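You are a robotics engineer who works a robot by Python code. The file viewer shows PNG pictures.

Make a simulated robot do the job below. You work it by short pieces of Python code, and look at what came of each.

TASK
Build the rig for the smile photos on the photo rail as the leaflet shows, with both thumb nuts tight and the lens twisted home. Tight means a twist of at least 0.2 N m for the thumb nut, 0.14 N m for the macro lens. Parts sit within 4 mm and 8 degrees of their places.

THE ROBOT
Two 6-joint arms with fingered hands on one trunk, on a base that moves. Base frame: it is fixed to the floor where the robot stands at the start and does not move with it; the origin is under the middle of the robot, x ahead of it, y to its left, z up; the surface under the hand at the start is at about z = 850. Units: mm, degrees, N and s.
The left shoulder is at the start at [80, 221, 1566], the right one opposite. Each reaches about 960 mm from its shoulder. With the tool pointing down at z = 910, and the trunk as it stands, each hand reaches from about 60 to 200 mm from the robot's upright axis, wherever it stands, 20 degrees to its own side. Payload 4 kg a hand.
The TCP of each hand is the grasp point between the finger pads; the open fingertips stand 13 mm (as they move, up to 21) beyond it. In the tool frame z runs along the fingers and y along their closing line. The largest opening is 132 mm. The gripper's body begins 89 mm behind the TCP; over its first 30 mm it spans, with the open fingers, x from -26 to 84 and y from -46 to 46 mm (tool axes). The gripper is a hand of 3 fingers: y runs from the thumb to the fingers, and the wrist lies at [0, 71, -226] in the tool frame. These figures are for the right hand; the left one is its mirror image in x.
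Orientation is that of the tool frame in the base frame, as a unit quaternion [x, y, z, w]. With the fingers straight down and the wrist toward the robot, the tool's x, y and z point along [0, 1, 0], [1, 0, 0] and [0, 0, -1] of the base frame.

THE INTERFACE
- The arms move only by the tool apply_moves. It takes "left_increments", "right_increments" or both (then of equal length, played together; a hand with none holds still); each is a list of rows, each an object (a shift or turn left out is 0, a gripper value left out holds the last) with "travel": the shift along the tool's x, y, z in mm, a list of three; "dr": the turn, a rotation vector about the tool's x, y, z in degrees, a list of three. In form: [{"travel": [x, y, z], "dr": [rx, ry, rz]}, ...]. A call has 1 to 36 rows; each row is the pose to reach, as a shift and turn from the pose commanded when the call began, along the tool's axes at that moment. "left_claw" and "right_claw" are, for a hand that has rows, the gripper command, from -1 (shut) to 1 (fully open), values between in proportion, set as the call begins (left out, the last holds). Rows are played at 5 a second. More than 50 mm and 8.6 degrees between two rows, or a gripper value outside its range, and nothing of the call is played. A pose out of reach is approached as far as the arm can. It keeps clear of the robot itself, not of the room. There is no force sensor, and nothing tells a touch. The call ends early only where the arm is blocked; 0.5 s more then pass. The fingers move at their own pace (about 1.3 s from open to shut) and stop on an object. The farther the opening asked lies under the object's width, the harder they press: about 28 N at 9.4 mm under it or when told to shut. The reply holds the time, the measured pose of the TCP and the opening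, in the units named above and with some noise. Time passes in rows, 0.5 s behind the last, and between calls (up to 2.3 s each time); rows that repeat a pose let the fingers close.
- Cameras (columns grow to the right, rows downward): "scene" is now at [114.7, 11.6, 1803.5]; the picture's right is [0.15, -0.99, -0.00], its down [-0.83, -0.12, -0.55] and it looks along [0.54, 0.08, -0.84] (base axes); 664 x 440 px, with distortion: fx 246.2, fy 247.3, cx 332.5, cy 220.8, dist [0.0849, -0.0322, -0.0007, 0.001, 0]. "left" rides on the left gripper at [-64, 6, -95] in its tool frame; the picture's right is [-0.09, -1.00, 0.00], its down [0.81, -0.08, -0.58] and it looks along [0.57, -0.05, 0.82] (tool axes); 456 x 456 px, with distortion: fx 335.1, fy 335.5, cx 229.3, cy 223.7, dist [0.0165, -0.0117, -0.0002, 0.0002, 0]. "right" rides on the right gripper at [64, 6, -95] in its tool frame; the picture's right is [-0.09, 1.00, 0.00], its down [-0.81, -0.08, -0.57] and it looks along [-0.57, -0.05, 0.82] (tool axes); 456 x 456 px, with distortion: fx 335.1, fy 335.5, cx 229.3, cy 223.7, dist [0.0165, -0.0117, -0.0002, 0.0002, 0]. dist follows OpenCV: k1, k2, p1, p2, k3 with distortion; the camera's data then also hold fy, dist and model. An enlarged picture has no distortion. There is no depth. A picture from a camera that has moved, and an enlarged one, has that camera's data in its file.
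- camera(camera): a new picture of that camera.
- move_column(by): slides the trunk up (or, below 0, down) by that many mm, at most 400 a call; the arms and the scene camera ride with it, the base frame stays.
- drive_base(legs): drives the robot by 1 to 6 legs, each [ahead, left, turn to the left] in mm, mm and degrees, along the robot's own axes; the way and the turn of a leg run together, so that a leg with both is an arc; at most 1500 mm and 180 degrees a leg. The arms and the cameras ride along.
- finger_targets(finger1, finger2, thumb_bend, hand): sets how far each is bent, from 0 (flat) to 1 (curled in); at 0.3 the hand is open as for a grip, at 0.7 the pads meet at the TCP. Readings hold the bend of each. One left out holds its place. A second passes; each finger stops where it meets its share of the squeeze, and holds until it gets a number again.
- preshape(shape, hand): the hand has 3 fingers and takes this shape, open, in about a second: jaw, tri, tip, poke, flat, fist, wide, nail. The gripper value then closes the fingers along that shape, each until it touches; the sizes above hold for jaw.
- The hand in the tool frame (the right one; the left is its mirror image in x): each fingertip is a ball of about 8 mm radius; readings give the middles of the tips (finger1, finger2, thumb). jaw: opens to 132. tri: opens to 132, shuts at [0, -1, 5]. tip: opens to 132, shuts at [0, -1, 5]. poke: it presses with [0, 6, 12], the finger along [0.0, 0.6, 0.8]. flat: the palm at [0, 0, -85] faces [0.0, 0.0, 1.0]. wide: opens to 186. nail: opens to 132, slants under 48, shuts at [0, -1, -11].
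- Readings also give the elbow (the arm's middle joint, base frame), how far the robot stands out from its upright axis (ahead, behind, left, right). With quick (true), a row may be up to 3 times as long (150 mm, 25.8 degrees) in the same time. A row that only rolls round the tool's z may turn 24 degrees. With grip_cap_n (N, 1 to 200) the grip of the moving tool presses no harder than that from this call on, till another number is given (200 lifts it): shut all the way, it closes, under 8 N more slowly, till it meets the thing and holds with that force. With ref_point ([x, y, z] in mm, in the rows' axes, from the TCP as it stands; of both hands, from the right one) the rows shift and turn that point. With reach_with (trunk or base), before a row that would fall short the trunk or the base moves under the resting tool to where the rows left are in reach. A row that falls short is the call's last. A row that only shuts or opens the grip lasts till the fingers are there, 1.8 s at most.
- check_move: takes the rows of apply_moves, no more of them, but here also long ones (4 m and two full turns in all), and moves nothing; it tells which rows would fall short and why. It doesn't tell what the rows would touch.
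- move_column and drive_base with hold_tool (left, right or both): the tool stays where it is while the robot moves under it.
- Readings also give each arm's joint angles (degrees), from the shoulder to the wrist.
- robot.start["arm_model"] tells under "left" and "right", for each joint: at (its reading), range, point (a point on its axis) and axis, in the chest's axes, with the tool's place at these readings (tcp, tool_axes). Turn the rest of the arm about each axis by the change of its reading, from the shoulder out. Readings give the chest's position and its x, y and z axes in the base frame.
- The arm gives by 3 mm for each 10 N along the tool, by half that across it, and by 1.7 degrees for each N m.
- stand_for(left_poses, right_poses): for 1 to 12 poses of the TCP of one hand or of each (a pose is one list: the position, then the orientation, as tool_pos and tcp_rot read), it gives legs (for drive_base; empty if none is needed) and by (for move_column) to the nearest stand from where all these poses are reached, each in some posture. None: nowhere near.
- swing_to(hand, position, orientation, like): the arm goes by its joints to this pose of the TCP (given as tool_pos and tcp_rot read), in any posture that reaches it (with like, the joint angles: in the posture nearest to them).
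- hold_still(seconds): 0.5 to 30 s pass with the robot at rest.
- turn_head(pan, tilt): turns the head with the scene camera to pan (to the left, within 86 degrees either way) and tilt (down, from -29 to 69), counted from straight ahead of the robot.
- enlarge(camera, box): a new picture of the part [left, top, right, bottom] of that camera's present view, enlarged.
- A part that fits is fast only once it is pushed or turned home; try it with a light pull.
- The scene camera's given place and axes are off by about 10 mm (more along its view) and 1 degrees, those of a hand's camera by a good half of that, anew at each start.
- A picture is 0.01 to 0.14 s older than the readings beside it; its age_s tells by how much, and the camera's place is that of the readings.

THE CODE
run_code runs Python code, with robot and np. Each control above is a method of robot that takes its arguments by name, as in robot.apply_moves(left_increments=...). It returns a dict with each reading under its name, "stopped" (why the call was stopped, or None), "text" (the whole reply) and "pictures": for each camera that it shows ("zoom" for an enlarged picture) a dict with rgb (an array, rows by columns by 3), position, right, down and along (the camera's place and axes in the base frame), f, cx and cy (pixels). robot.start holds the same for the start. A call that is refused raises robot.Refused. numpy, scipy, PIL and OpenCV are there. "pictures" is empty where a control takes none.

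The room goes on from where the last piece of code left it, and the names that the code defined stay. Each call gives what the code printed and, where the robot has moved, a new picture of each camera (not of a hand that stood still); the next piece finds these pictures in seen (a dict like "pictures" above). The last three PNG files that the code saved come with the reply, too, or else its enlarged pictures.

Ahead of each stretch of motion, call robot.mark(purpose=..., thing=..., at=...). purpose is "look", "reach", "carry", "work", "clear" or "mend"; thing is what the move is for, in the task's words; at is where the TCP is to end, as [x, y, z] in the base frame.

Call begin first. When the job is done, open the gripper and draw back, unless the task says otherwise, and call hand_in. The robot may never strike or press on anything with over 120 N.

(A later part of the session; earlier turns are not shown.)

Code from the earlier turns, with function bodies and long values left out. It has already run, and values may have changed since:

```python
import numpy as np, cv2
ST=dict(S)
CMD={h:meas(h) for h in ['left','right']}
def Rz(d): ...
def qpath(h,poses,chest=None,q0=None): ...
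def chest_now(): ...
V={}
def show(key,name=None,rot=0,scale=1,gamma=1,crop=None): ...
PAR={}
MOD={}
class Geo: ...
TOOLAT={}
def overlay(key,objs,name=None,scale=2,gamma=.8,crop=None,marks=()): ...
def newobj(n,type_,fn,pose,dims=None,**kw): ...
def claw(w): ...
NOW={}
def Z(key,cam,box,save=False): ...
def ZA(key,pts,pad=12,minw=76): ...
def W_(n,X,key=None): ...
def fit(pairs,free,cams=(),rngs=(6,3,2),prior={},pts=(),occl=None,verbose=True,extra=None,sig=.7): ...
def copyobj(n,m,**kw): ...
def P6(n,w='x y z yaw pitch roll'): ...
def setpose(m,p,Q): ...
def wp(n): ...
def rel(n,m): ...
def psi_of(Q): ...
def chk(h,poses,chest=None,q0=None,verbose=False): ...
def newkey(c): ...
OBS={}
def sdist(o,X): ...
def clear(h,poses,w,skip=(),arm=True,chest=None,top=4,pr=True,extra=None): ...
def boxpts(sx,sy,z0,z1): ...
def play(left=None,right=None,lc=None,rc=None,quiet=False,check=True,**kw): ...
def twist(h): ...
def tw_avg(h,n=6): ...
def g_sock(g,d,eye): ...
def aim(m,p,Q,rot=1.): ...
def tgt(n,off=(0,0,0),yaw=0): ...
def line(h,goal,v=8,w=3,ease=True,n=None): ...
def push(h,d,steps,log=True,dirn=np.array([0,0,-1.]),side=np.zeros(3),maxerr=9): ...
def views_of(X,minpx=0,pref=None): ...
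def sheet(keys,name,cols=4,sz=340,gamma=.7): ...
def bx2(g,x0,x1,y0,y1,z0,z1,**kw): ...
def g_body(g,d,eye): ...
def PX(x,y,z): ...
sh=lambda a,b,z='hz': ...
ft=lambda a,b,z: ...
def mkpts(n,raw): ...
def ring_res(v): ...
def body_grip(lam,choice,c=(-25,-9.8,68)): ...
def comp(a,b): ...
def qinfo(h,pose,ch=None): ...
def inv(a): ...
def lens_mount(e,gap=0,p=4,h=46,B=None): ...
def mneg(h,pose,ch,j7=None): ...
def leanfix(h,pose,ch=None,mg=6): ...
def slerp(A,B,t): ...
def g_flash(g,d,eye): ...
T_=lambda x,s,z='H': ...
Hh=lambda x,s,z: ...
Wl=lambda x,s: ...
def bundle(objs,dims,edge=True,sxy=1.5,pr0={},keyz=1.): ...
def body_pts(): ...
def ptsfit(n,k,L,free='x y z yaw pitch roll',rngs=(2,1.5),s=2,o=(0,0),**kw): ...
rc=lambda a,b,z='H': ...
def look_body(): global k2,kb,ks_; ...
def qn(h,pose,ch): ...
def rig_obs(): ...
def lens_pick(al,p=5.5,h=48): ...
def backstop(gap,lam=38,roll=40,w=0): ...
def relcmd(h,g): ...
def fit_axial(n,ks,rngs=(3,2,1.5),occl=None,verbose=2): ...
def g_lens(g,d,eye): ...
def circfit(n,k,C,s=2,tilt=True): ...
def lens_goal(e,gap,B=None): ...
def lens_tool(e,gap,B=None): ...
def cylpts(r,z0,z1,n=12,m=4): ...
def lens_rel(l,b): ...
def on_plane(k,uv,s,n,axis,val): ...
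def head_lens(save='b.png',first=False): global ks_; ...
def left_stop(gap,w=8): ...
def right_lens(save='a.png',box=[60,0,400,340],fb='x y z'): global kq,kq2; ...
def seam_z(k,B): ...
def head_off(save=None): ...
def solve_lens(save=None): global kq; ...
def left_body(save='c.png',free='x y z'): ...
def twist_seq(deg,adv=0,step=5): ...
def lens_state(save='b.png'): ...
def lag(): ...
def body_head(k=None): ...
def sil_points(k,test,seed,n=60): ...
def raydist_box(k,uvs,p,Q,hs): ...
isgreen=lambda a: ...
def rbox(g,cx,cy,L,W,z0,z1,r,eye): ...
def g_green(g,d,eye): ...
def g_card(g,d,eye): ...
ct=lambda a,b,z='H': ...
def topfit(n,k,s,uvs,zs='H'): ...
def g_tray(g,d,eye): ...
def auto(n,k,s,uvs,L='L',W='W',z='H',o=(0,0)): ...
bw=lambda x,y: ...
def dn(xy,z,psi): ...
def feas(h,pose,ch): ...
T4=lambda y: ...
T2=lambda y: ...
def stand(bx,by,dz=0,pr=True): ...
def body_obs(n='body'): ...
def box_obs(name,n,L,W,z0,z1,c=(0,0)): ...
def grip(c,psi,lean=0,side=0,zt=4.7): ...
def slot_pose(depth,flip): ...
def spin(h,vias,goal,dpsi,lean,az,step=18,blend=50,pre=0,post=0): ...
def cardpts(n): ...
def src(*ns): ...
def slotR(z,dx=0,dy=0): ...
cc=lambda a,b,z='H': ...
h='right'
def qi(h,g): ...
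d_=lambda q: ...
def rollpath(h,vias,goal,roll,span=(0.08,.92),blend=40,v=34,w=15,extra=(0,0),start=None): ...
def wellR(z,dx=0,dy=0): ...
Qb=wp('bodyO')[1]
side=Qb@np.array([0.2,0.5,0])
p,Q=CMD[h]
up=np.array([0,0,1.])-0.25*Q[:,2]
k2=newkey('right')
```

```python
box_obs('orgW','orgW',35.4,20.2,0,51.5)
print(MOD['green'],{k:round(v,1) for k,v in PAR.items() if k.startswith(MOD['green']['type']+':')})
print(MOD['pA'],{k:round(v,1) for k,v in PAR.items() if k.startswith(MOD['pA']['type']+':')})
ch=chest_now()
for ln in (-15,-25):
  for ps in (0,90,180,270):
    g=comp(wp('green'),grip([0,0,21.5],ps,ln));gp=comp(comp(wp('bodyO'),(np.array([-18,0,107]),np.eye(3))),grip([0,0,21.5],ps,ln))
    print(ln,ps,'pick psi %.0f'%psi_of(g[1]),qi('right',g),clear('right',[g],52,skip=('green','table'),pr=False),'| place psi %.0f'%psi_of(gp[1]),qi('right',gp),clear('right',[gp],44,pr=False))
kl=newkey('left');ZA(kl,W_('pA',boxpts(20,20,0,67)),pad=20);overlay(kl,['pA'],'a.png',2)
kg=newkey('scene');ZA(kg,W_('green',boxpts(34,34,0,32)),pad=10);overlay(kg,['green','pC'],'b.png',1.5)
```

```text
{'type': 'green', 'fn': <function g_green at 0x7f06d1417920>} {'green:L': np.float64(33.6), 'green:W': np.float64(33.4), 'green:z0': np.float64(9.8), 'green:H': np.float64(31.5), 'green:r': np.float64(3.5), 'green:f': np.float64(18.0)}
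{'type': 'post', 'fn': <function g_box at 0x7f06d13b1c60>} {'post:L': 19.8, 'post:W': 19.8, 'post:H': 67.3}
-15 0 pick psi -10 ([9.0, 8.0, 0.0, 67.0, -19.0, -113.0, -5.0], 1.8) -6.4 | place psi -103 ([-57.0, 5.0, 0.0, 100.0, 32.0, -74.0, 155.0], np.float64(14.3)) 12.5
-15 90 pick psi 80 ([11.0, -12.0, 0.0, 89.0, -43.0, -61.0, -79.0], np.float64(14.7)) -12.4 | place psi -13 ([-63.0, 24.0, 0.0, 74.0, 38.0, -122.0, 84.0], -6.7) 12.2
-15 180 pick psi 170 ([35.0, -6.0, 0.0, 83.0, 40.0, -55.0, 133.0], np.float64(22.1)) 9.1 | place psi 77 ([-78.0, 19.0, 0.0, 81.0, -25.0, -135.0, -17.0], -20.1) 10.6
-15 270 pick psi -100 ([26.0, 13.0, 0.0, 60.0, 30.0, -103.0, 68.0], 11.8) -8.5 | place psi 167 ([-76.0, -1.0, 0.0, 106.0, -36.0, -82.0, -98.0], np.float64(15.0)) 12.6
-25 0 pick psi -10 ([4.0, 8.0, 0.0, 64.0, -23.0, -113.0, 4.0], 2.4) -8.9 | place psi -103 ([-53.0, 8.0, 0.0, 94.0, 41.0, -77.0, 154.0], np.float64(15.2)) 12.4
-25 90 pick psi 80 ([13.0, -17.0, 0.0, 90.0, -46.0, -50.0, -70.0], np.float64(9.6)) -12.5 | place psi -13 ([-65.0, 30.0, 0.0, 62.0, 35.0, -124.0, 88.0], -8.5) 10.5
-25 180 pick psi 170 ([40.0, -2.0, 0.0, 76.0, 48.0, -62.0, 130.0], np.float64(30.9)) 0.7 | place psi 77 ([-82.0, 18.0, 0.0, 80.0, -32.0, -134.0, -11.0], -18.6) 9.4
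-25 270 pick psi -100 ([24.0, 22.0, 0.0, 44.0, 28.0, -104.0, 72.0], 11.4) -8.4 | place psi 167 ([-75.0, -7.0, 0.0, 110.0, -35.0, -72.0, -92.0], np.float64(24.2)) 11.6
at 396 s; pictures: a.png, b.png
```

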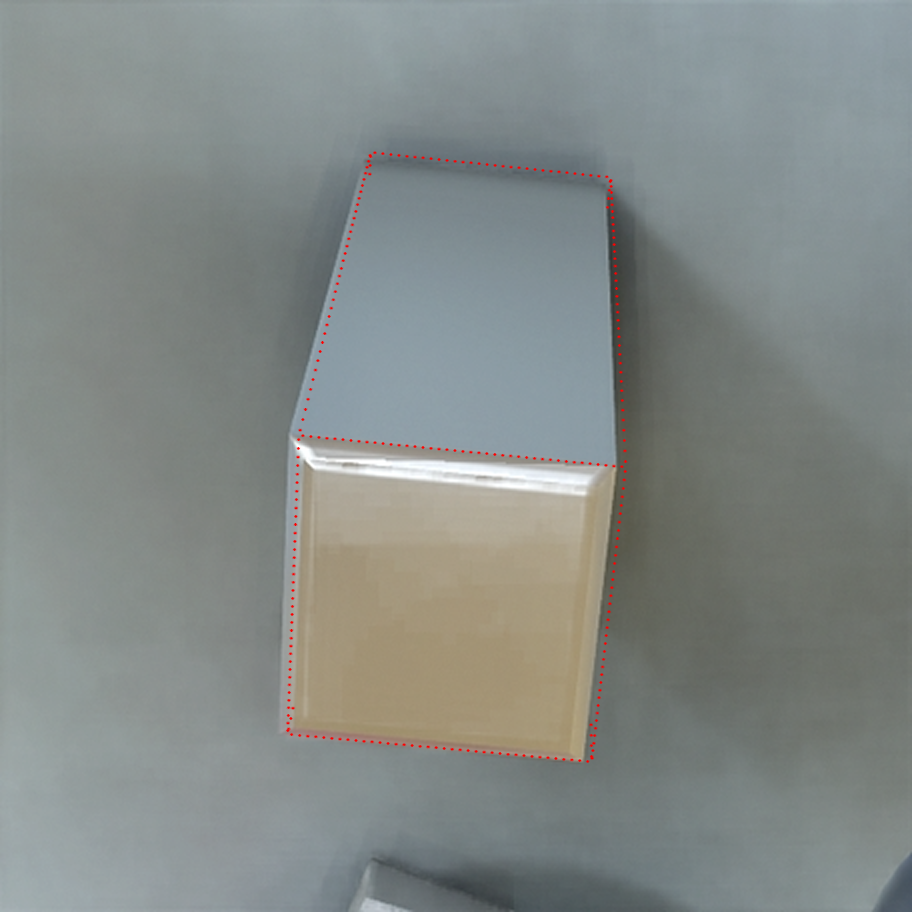

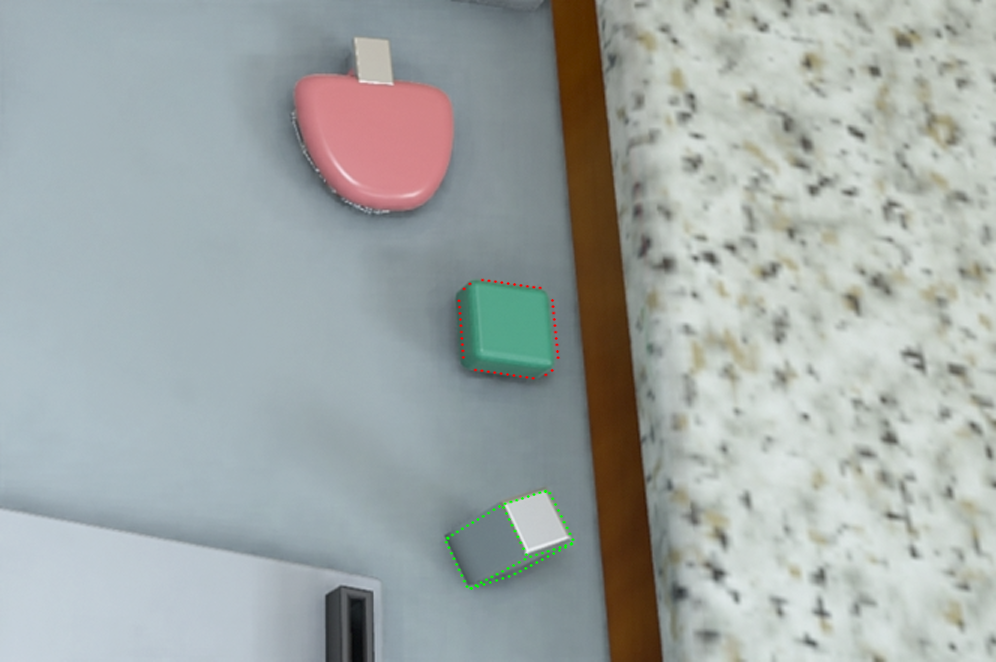

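```python
for ps,ln in ((0,-15),(0,-25),(0,-35),(180,-15)):
    g=comp(wp('green'),grip([0,0,21.5],ps,ln));print(ps,ln);clear('right',[g],50,skip=('green','table'))
print(OBS['ujaw'],OBS['counter'])
print(views_of([895,-322,880],1.2)[:14])
sheet(['r47j','r27j','l28j','l29j','s42g','r27c',kg,'r47p'],'a.png',4,440,.8)
```

```text
0 -15
clear right [('ujaw', (-5.8, 'f1', 0)), ('postC', (9.8, 't1', 0)), ('counter', (35.5, 'f0', 0)), ('g_rail', (72.5, 't1', 0))]
0 -25
clear right [('ujaw', (-8.5, 'f1', 0)), ('postC', (12.8, 't1', 0)), ('counter', (36.2, 'f0', 0)), ('g_rail', (68.2, 't1', 0))]
0 -35
clear right [('ujaw', (-9.3, 'f1', 0)), ('postC', (15.8, 't1', 0)), ('counter', (37.2, 'f0', 0)), ('g_rail', (63.1, 't1', 0))]
180 -15
clear right [('ujaw', (9.6, 't0', 0)), ('postC', (13.8, 'f2', 0)), ('counter', (14.6, 'f3', 0)), ('g_rail', (70.2, 'f1', 0))]
('b', array([ 895., -322.,  865.]), array([35., 33., 15.]), array([[ 1. ,  0.1,  0. ],
       [-0.1,  1. ,  0. ],
       [ 0. ,  0. ,  1. ]])) ('b', array([ 700. , -900. ,  462.5]), array([350. , 500. , 462.5]), array([[ 1. ,  0.2,  0. ],
       [-0.2,  1. ,  0. ],
       [ 0. ,  0. ,  1. ]]))
[(np.float64(5.76), 'r47j', [955.0, -461.0, 1072.0]), (np.float64(5.04), 'r27j', [753.0, -293.0, 1149.0]), (np.float64(4.75), 'l29j', [999.0, 5.0, 1008.0]), (np.float64(4.24), 'l28j', [998.0, 6.0, 1050.0]), (np.float64(2.35), 'r27c', [753.0, -293.0, 1149.0]), (np.float64(1.71), 'l27j', [929.0, 70.0, 1151.0]), (np.float64(1.67), 's42g', [329.0, 290.0, 1579.0]), (np.float64(1.67), 's42c', [329.0, 290.0, 1579.0]), (np.float64(1.52), 's_237', [559.0, 56.0, 1838.0]), (np.float64(1.52), 'r_212', [955.0, -461.0, 1072.0]), (np.float64(1.49), 'r1', [254.0, -342.0, 1177.0]), (np.float64(1.43), 's27', [583.0, 90.0, 1839.0]), (np.float64(1.4), 's26',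 [416.0, 121.0, 1839.0]), (np.float64(1.4), 'r15w', [504.0, -258.0, 1196.0])]
at 396 s; pictures: a.png
```

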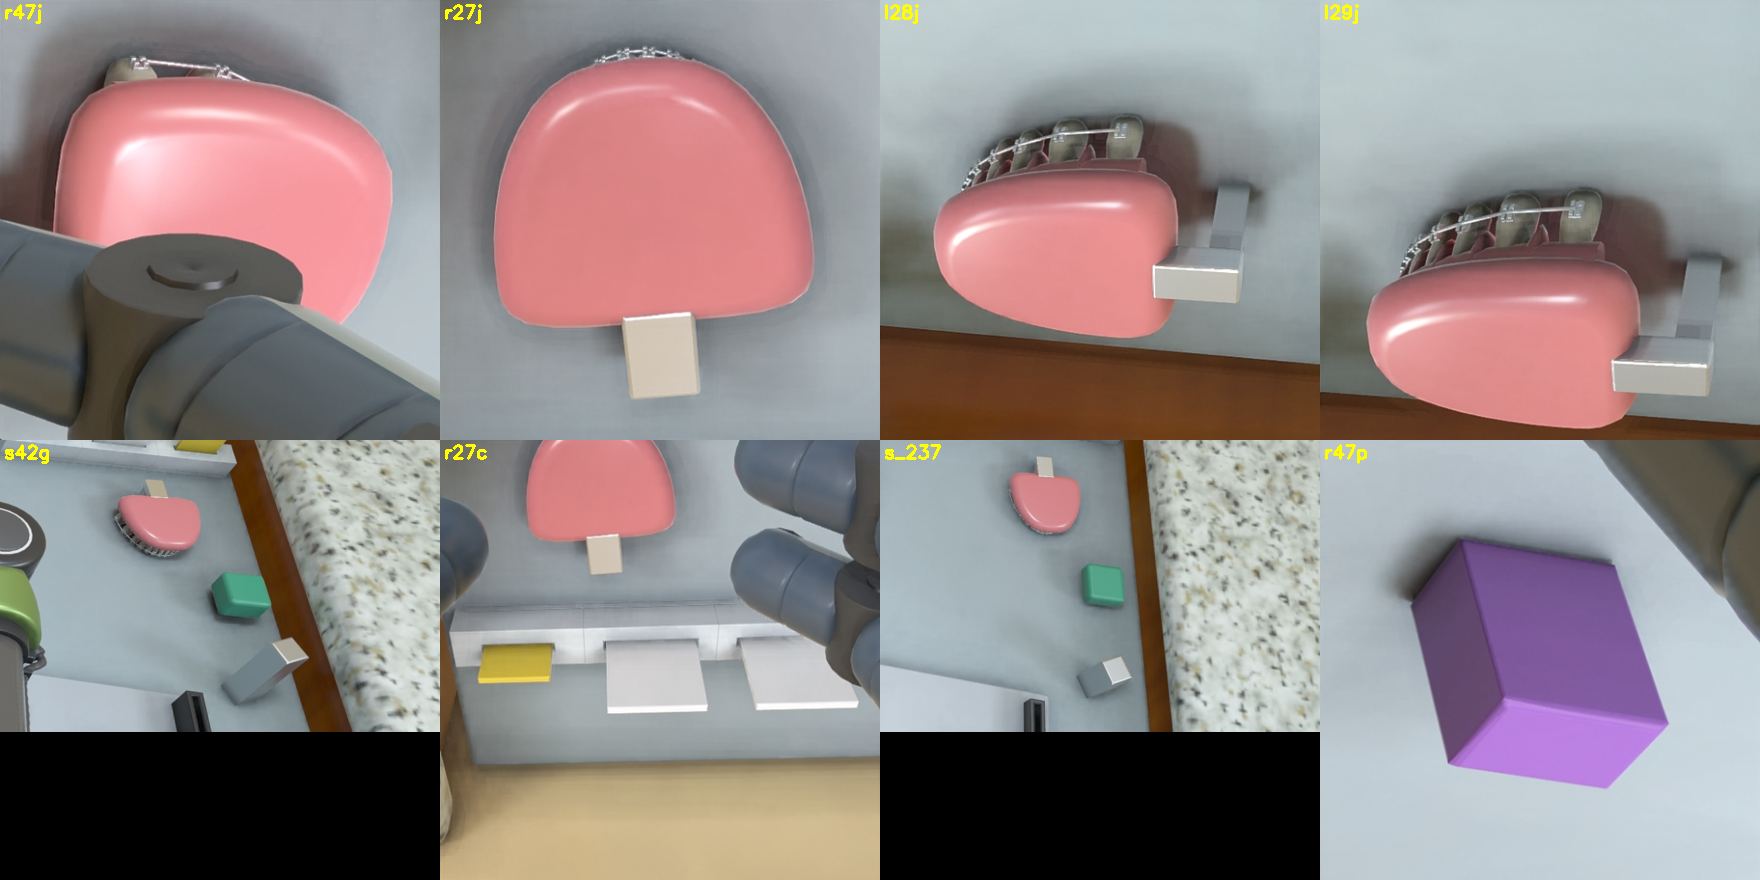

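```python
show('r27j','a.png',0,2,.9);show('l28j','b.png',0,2,.8);show('l29j','c.png',0,2,.8)
```

```text
at 396 s; pictures: a.png, b.png, c.png
```

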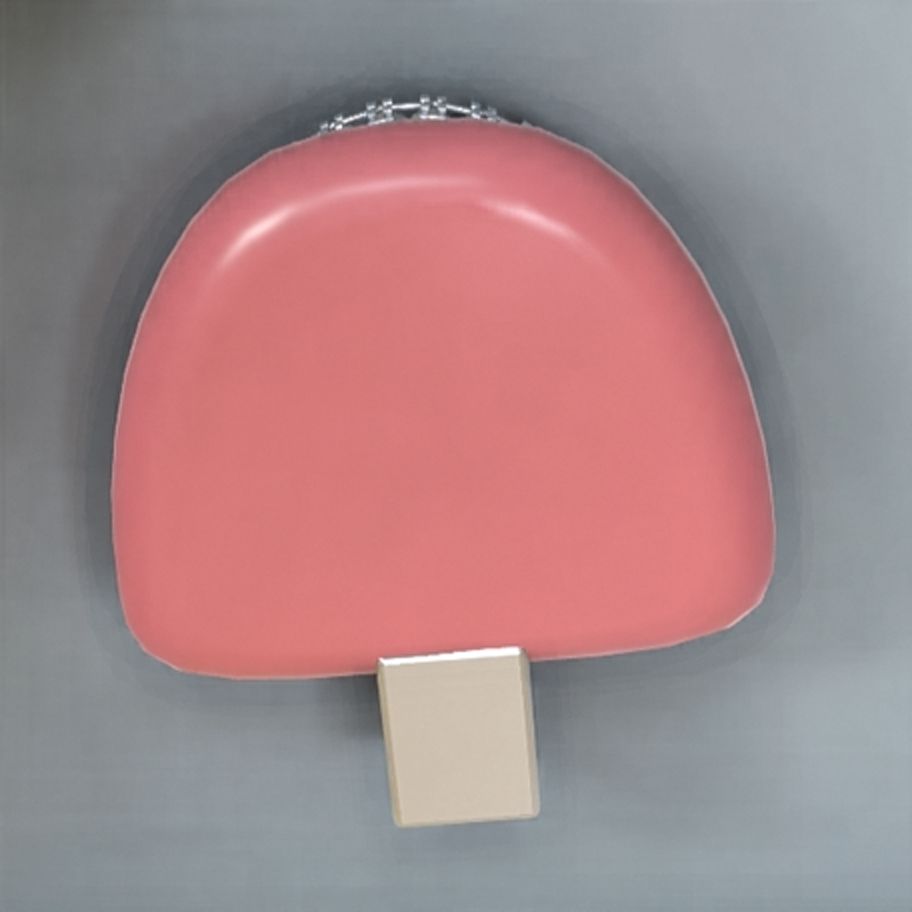

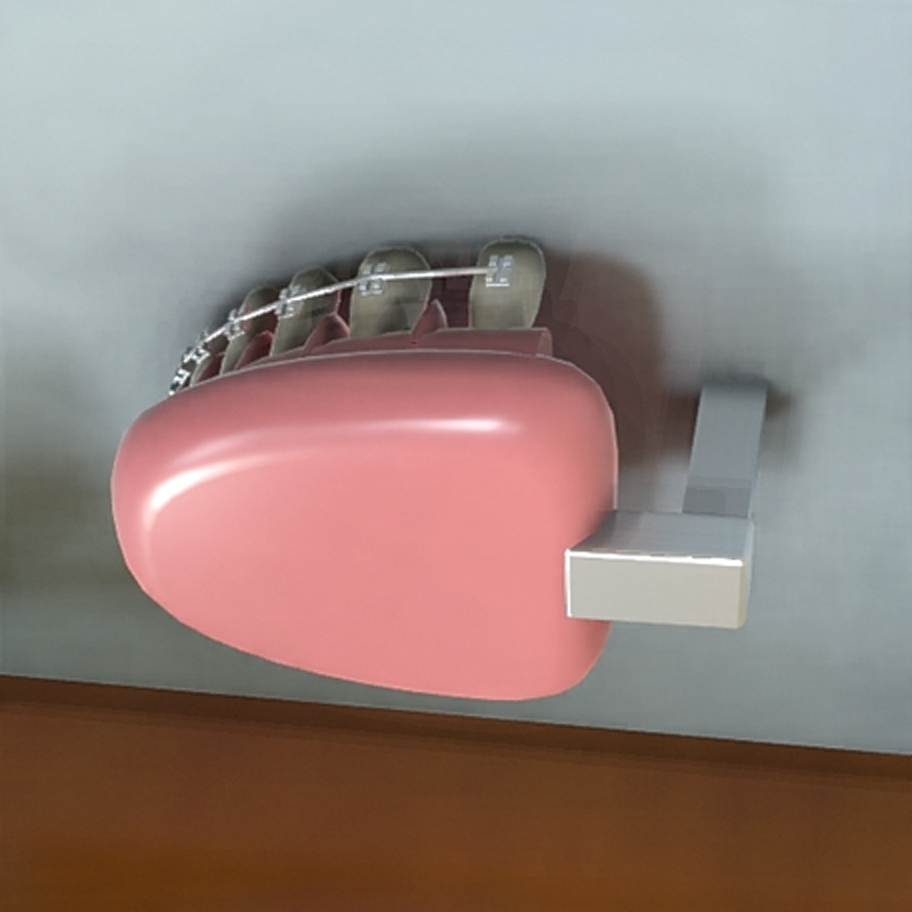

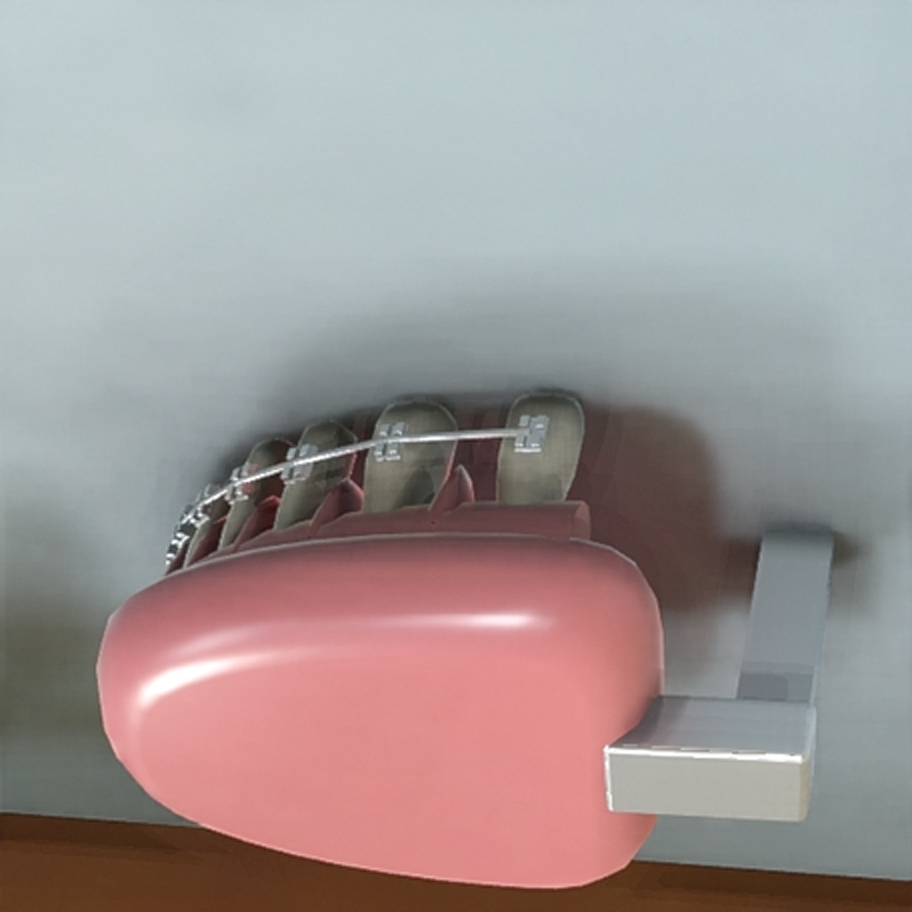

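```python
def g_uj(g,d,eye):
    g.box(0,0,d('p'),d('p'),0,d('tz0'),top=False);g.box((d('tx0')+d('tx1'))/2,0,d('tx1')-d('tx0'),d('tw'),d('tz0'),d('tz1'))
newobj('uj','uj',g_uj,[938,-327,850.3,-9],dict(p=8,tx0=-15,tx1=5,tw=14,tz0=24,tz1=34))
tp=lambda x,s,z='tz1':PX(x,'%d*tw/2'%s,z)
raw={'r27j':(2,(0,0),[(tp('tx0',-1),377,658),(tp('tx0',1),524,646),(tp('tx1',-1),396,828),(tp('tx1',1),540,817)]),
'l28j':(2,(0,0),[(tp('tx0',1),564,550),(tp('tx1',1),750,560),(tp('tx0',-1),567,617),(tp('tx1',-1),743,629),(tp('tx1',1,'tz0'),754,519),(PX('-p/2','p/2',0),703,383),(PX('p/2','p/2',0),768,386)]),
'l29j':(2,(0,0),[(tp('tx0',1),604,746),(tp('tx1',1),813,755),(tp('tx0',-1),609,810),(tp('tx1',-1),806,822),(tp('tx1',1,'tz0'),817,704),(PX('-p/2','p/2',0),761,531),(PX('p/2','p/2',0),833,532)]),
kg:(1.5,(0,0),[(tp('tx1',1),354,38),(tp('tx1',-1),388,39),(tp('tx0',1),358,81),(tp('tx0',-1),393,84)])}
bundle({'uj':raw},['p','tx0','tx1','tw','tz0','tz1'],edge=False)
ol=[(430,119),(350,128),(280,149),(230,178),(190,222),(150,290),(122,380),(111,490),(116,570),(126,625),(145,653),(180,670),(240,679),(370,675),(530,660),(640,648),(730,626),(762,600),(775,560),(768,470),(745,370),(705,270),(640,190),(590,149),(520,124)]
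zt=PAR['uj:tz1']-6
O=np.array([on_plane('r27j',u,2,'uj@r27j',2,zt) for u in ol]);print(O[:,:2].tolist())
overlay('l29j',['uj@l29j'],'a.png',2,marks=W_('uj@l29j',O));overlay('r27j',['uj@r27j'],'b.png',2)
```

```text
{'p': 8.2, 'tx0': -16.5, 'tx1': 5.1, 'tw': 15.6, 'tz0': 19.3, 'tz1': 24.5}
uj [ 931.2 -327.4  850.3   -8.1]
   uj@r27j [ 930.2 -327.   849.9   -7.9] max pt err 1.0
   uj@l28j [ 931.1 -327.9  850.7   -8.1] max pt err 1.1
   uj@l29j [ 931.3 -327.2  850.3   -8.1] max pt err 1.8
   uj@s_237 [ 930.9 -326.6  850.1   -8.1] max pt err 1.3
[[-71.94, 2.52], [-71.74, -5.17], [-70.25, -12.06], [-67.78, -17.2], [-63.66, -21.62], [-56.95, -26.47], [-47.55, -30.61], [-35.37, -33.5], [-26.02, -34.34], [-19.34, -34.23], [-15.74, -32.71], [-13.31, -29.27], [-11.61, -23.01], [-10.85, -9.09], [-11.16, 8.11], [-11.59, 19.87], [-13.43, 29.5], [-16.3, 32.94], [-20.98, 34.4], [-31.57, 33.88], [-43.01, 31.81], [-54.14, 28.15], [-63.0, 22.16], [-67.58, 17.56], [-70.67, 11.04]]
at 396 s; pictures: a.png, b.png
```

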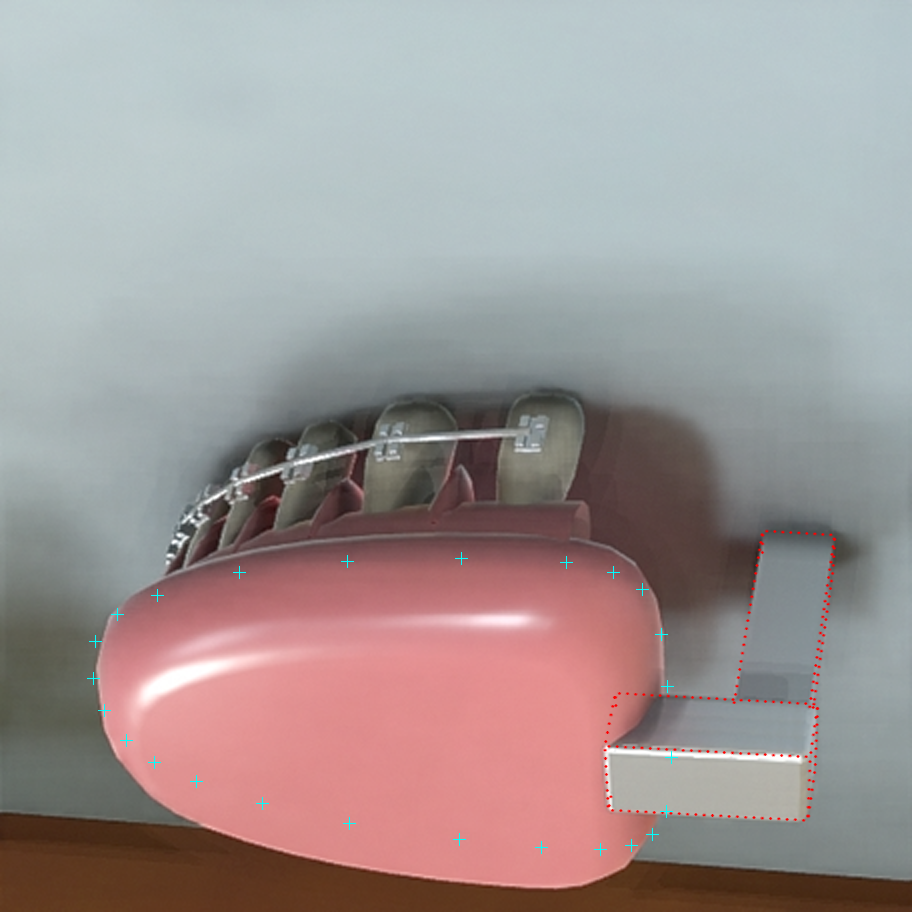

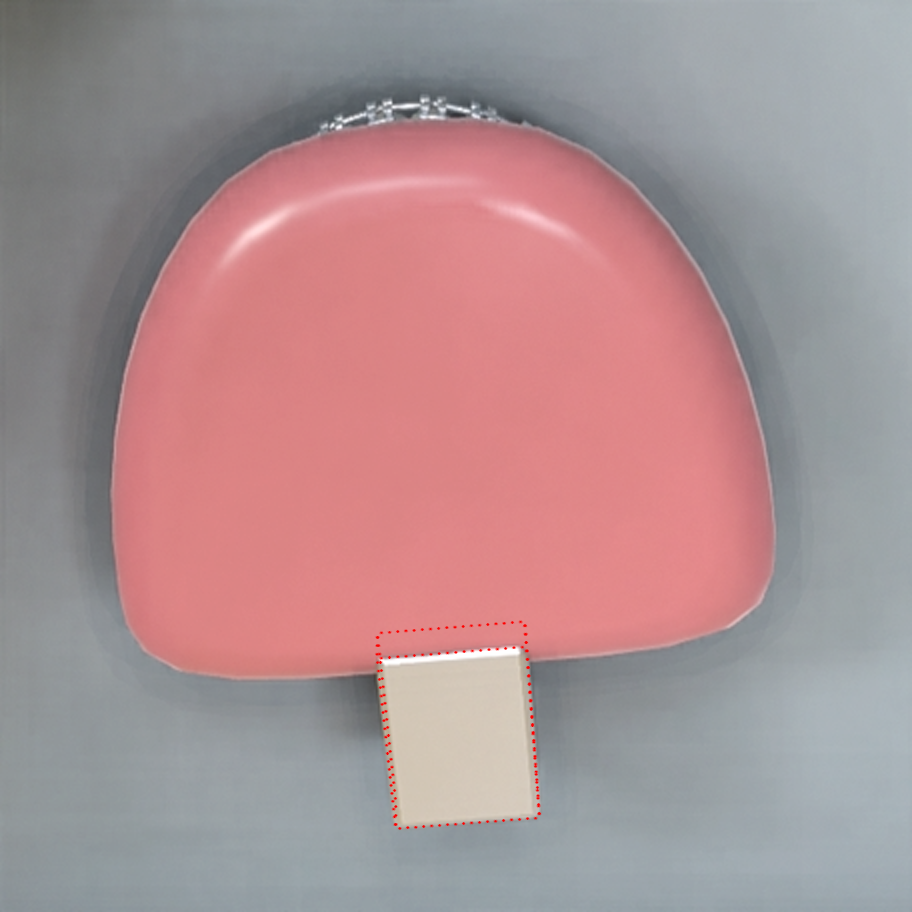

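```python
UJO=O[:,:2].copy()
def uj_obs(n='uj'):
    box_obs('ujaw',n,40,69,0,24.5,(-31,0));box_obs('ujaw2',n,14,56,0,24.5,(-55,0));box_obs('ujaw3',n,10,40,0,24.5,(-64,0));box_obs('ujaw4',n,8,24,0,24.5,(-69.5,0));box_obs('ujaw5',n,22,16,0,24.5,(-5.5,0))
uj_obs()
for ps,ln,sd in ((0,-15,0),(0,-25,0),(0,-25,5),(0,-25,-5),(0,-35,0)):
    g=comp(wp('green'),grip([0,0,22],ps,ln,sd));print(ps,ln,sd,qi('right',g));clear('right',[g],46,skip=('green','table'))
    for pp in (0,270):
        gp=comp(comp(wp('bodyO'),(np.array([-18,0,107]),Rz(pp))),grip([0,0,22],ps,ln,sd));print('    place',qi('right',gp))
```

```text
0 -15 0 ([9.0, 8.0, 0.0, 67.0, -19.0, -113.0, -5.0], 1.7)
clear right [('ujaw3', (5.4, 'f1', 0)), ('ujaw2', (6.0, 'f1', 0)), ('ujaw4', (10.8, 'f1', 0)), ('postC', (11.0, 't1', 0))]
    place ([-57.0, 5.0, 0.0, 100.0, 32.0, -74.0, 155.0], np.float64(14.3))
    place ([-76.0, -1.0, 0.0, 106.0, -36.0, -82.0, -98.0], np.float64(15.0))
0 -25 0 ([4.0, 8.0, 0.0, 64.0, -23.0, -113.0, 4.0], 2.3)
clear right [('ujaw3', (2.2, 'f1', 0)), ('ujaw2', (4.1, 'f1', 0)), ('ujaw4', (7.6, 'f1', 0)), ('postC', (13.8, 't1', 0))]
    place ([-53.0, 8.0, 0.0, 94.0, 41.0, -77.0, 154.0], np.float64(15.2))
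    place ([-75.0, -7.0, 0.0, 110.0, -35.0, -72.0, -92.0], np.float64(24.2))
0 -25 5 ([4.0, 12.0, 0.0, 58.0, -24.0, -115.0, 3.0], -0.0)
clear right [('ujaw3', (-0.1, 'f2', 0)), ('ujaw2', (1.9, 'f1', 0)), ('ujaw4', (5.8, 'f2', 0)), ('ujaw', (12.1, 'f2', 0))]
    place ([-52.0, 5.0, 0.0, 96.0, 45.0, -74.0, 150.0], np.float64(16.4))
    place ([-78.0, -7.0, 0.0, 110.0, -42.0, -72.0, -89.0], np.float64(25.4))
0 -25 -5 ([4.0, 5.0, 0.0, 70.0, -23.0, -110.0, 5.0], 5.3)
clear right [('ujaw3', (5.1, 'f1', 0)), ('ujaw2', (7.1, 'f1', 0)), ('ujaw4', (9.5, 'f1', 0)), ('postC', (10.3, 't1', 0))]
    place ([-54.0, 10.0, 0.0, 92.0, 38.0, -80.0, 158.0], np.float64(14.2))
    place ([-72.0, -6.0, 0.0, 110.0, -29.0, -73.0, -95.0], np.float64(22.9))
0 -35 0 ([-1.0, 10.0, 0.0, 59.0, -27.0, -112.0, 14.0], 2.9)
clear right [('ujaw3', (-0.7, 'f2', 0)), ('ujaw2', (2.6, 'f1', 0)), ('ujaw4', (4.1, 'f2', 0)), ('ujaw', (13.1, 'f2', 0))]
    place ([-49.0, 11.0, 0.0, 87.0, 50.0, -80.0, 154.0], np.float64(17.2))
    place ([-73.0, -12.0, 0.0, 112.0, -36.0, -61.0, -84.0], np.float64(33.1))
at 396 s; pictures: none, as the robot has not moved
```

```python
h='right'
L=auto('pA',kl,2,[(289,434),(618,467),(584,763),(279,733)],z=66.9)+auto('pA',kl,2,[(367,158),(607,181)],z=0.3)
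ptsfit('pA',kl,L,free='x y z yaw',rngs=None,prior={'pA.z':1},verbose=2)
GG=grip([0,0,22],180,-18);g1=comp(wp('green'),GG);print(qi(h,g1));clear(h,[g1],50,skip=('green','table'))
pre=(g1[0]+[0,2,52],g1[1]);p0=CMD[h][0]
for ex in ((0,0),(25,-20),(35,-20),(45,-25)):
    seq=rollpath(h,[p0+[0,-25,35],[800,-60,1040],[806,-320,990]],pre,360,span=(.06,.95),extra=ex,v=42,w=20)
    chk(h,seq);clear(h,seq[1:],50)
print(np.array(qpath(h,seq)).round())
```

```text
pA.x=774.76(0.24)  pA.y=534.88(0.09)  pA.z=850.42(0.60)  pA.yaw=6.31(0.35)
([37.0, -5.0, 0.0, 82.0, 43.0, -57.0, 132.0], np.float64(24.4))
clear right [('counter', (11.3, 'f3', 0)), ('postC', (14.6, 'f2', 0)), ('ujaw2', (20.2, 't0', 0)), ('ujaw3', (22.6, 't0', 0))]
right rows 22 min margin -21 at 10 max step 16 elbow 227 minJ4 93 end q [ 36.3  -7.5   0.   92.9  39.4 -63.9 139.4]
clear right [('postC', (28.1, 'f1', 20)), ('counter', (30.5, 'f2', 20)), ('green', (33.3, 'f0', 20)), ('bodylens', (44.9, 't0', 3))]
right rows 22 min margin -2 at 11 max step 18 elbow 205 minJ4 93 end q [ 36.3  -7.5   0.   92.9  39.4 -63.9 139.4]
clear right [('postC', (28.1, 'f1', 20)), ('counter', (30.5, 'f2', 20)), ('green', (33.3, 'f0', 20)), ('ujaw2', (49.4, 't0', 20))]
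right rows 22 min margin 6 at 12 max step 19 elbow 190 minJ4 93 end q [ 36.3  -7.5   0.   92.9  39.4 -63.9 139.4]
clear right [('postC', (28.1, 'f1', 20)), ('counter', (30.5, 'f2', 20)), ('green', (33.3, 'f0', 20)), ('ujaw2', (49.4, 't0', 20))]
right rows 22 min margin 13 at 5 max step 20 elbow 175 minJ4 93 end q [ 36.3  -7.5   0.   92.9  39.4 -63.9 139.4]
clear right [('postC', (28.1, 'f1', 20)), ('counter', (30.5, 'f2', 20)), ('green', (33.3, 'f0', 20)), ('ujaw2', (49.4, 't0', 20))]
[[ -77.  -19.    0.  118.  -35.  -56.  -76.]
 [ -76.  -21.    0.  124.  -35.  -66.  -73.]
 [ -76.  -21.    0.  125.  -37.  -81.  -60.]
 [ -74.  -20.    0.  125.  -37.  -92.  -47.]
 [ -70.  -21.    0.  125.  -33.  -99.  -34.]
 [ -64.  -22.    0.  125.  -27. -102.  -21.]
 [ -55.  -24.    0.  126.  -18. -101.   -9.]
 [ -45.  -25.    0.  127.   -8.  -98.   -1.]
 [ -33.  -26.    0.  126.    3.  -95.    5.]
 [ -20.  -27.    0.  125.   15.  -94.    8.]
 [  -7.  -27.    0.  123.   27.  -95.   12.]
 [   5.  -27.    0.  121.   38.  -98.   17.]
 [  15.  -25.    0.  117.   47. -101.   26.]
 [  23.  -23.    0.  114.   55. -102.   38.]
 [  30.  -21.    0.  111.   61. -100.   51.]
 [  34.  -19.    0.  108.   65.  -96.   67.]
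 [  37.  -17.    0.  107.   65.  -90.   83.]
 [  38.  -15.    0.  106.   61.  -82.  100.]
 [  37.  -13.    0.  104.   53.  -75.  118.]
 [  35.  -11.    0.  101.   42.  -68.  138.]
 [  35.   -9.    0.   96.   39.  -65.  142.]
 [  36.   -7.    0.   93.   39.  -64.  139.]]
at 396 s; pictures: none, as the robot has not moved
```

```python
seq=rollpath(h,[p0+[0,-25,35],[820,-60,1040],[812,-320,990]],pre,360,span=(.06,.95),extra=(36,-20),v=42,w=20)
assert chk(h,seq) and clear(h,seq[1:],50)>15
robot.mark(purpose='reach',thing='green flash trigger',at=[float(x) for x in g1[0]])
play(right=seq[:8],quick=True,quiet=True);play(right=seq[8:15],quick=True,quiet=True,rc=claw(50));play(right=seq[15:],quick=True)
k1=newkey('right');ZA(k1,W_('green',boxpts(34,34,0,32)),pad=15);overlay(k1,['green'],'a.png',2)
```

```text
right rows 22 min margin 7 at 12 max step 19 elbow 196 minJ4 93 end q [ 36.3  -7.5   0.   92.9  39.4 -63.9 139.4]
clear right [('postC', (28.1, 'f1', 20)), ('counter', (30.5, 'f2', 20)), ('green', (33.3, 'f0', 20)), ('ujaw2', (49.4, 't0', 20))]
right pos [ 808.  -354.3  929.7] err [2.1 0.3 0.9] rot err [-0.04, -0.27, 0.03] w 50.5 t 403.4
at 403 s; pictures: scene, right, a.png
```

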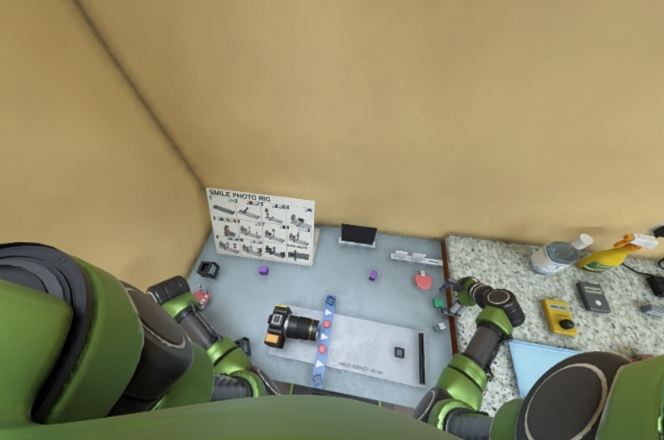

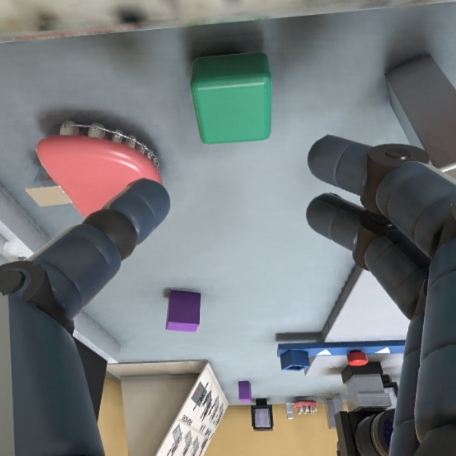

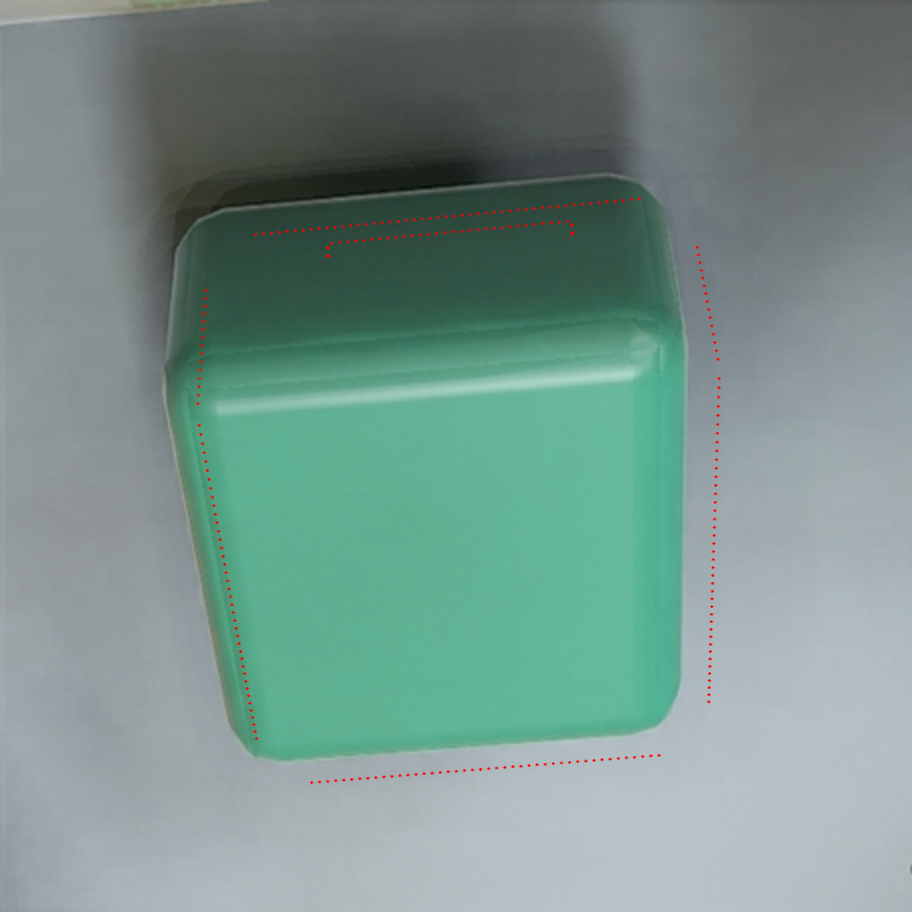

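```python
Z('r51','right',[0,0,456,456]);V['r51g']=V[k1];TOOLAT['r51g']=TOOLAT[k1];Z('r51j','right',[15,90,185,260]);Z('r51c','right',[336,40,456,160])
PAR['green.x']+=1.6;PAR['green.y']-=2.2
fit([('green','r51g')],P6('green','x y z yaw'),rngs=(8,4,2),prior={'green.z':(850.3,1.5)},verbose=1)
overlay('r51g',['green'],'a.png',2)
for uv in ((0,42),(228,20),(456,2)): print(on_plane('r51',uv,1,'green',2,925-850.3))
o=OBS['counter'];print(sdist(o,np.array([W_('green',[0,0,60])])))
```

```text
green.x=807.96(0.02)  green.y=-357.02(0.05)  green.z=849.33(0.08)  green.yaw=-10.41(0.08)
green/r51g n116 m0.27
[ 51.  -56.1  74.7]
[ -1.9 -56.   74.7]
[-51.5 -55.   74.7]
[53.6]
at 403 s; pictures: a.png
```

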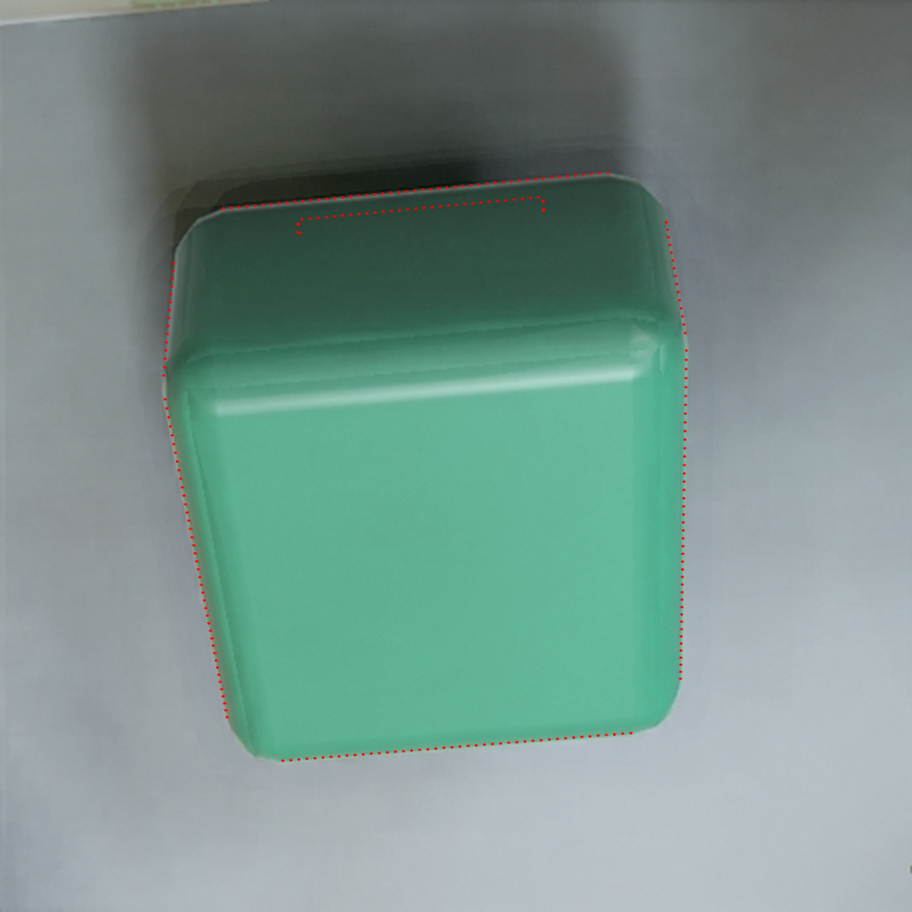

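```python
g1=comp(wp('green'),GG);GP=grip([0,0,55],-90,0);gl=comp(wp('pA'),GP)
print(NOW['left'][0]-CMD['left'][0],NOW['right'][0]-CMD['right'][0])
sr=line('right',(g1[0]-np.array([.8,.2,.4]),g1[1]),v=15);sl=line('left',relcmd('left',gl),n=len(sr))
chk('right',sr);chk('left',sl);clear('right',sr,50,skip=('table',));clear('left',sl,43,skip=('table',))
robot.mark(purpose='reach',thing='green flash trigger (right hand) and first post (left hand)',at=[float(x) for x in g1[0]])
play(left=sl,right=sr,quiet=True)
print(NOW['right'][0]-g1[0],NOW['left'][0]-gl[0])
```

```text
[-0.3  1.3 -0.7] [2.1 0.3 0.9]
right rows 6 min margin 33 at 0 max step 3 elbow 240 minJ4 81 end q [ 36.5  -4.9   0.   81.3  42.8 -57.2 132.4]
left rows 6 min margin 41 at 0 max step 2 elbow 194 minJ4 97 end q [  54.7  -13.3    0.    97.2  -35.5  -61.4 -117. ]
clear right [('green', (6.8, 'f0', 5)), ('counter', (9.0, 'f3', 5)), ('postC', (16.4, 'f2', 4)), ('ujaw2', (20.6, 't0', 5))]
clear left [('postA', (9.0, 't0', 5)), ('ljaw', (11.3, 'f0', 5)), ('postB', (17.4, 't1', 5)), ('tray', (27.8, 't0', 5))]
[ 1.6 -0.6 -0. ] [-0.  -2.9 -0. ]
at 405 s; pictures: scene, right, left
```

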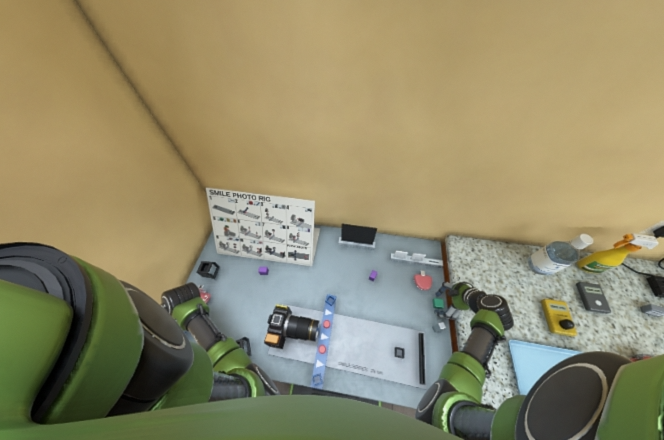

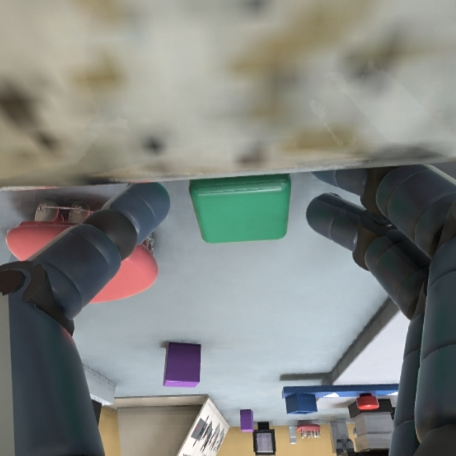

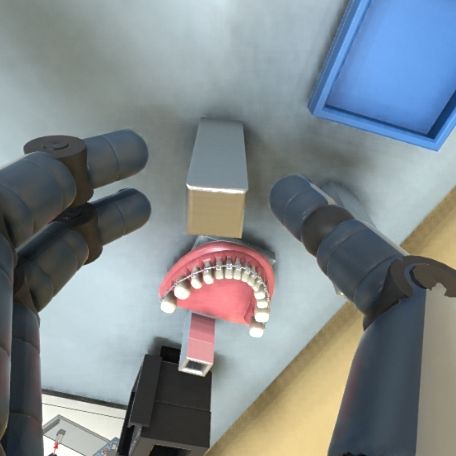

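```python
Z('l52','left',[0,0,456,456]);Z('l52j','left',[140,225,300,385]);Z('l52t','left',[296,0,456,160])
play(left=[(CMD['left'][0]+[0,2.3,0],CMD['left'][1])],right=[(CMD['right'][0]+[-1.3,.3,0],CMD['right'][1])],quiet=True)
print(NOW['right'][0]-g1[0],NOW['left'][0]-gl[0])
play(left=[CMD['left']],right=[CMD['right']],lc=claw(19.8-14),rc=claw(33.5-14))
print(ST['left_fingertips'],ST['right_fingertips'])
kl=newkey('left');ZA(kl,W_('pA',boxpts(20,20,0,67)),pad=20);overlay(kl,['pA'],'a.png',2)
```

```text
[-0.6 -0.1 -0.2] [-0.9  0.7 -0.5]
left pos [773.9 535.6 909.5] err [-1.2 -0.3 -1.3] rot err [-0.19, -0.34, 0.06] w 15.0 t 406.9
right pos [ 807.1 -358.4  875.5] err [ 1.5 -0.1  0.1] rot err [-0.07, -0.19, 0.03] w 31.1 t 406.9
[[-12.2, 8.2, 2.8], [12.7, 16.9, 4.6], [-0.1, -11.6, 1.7]] [[12.1, 23.4, 5.1], [-11.6, 23.4, 4.9], [-0.2, -20.6, 3.6]]
at 407 s; pictures: scene, right, left, a.png
```

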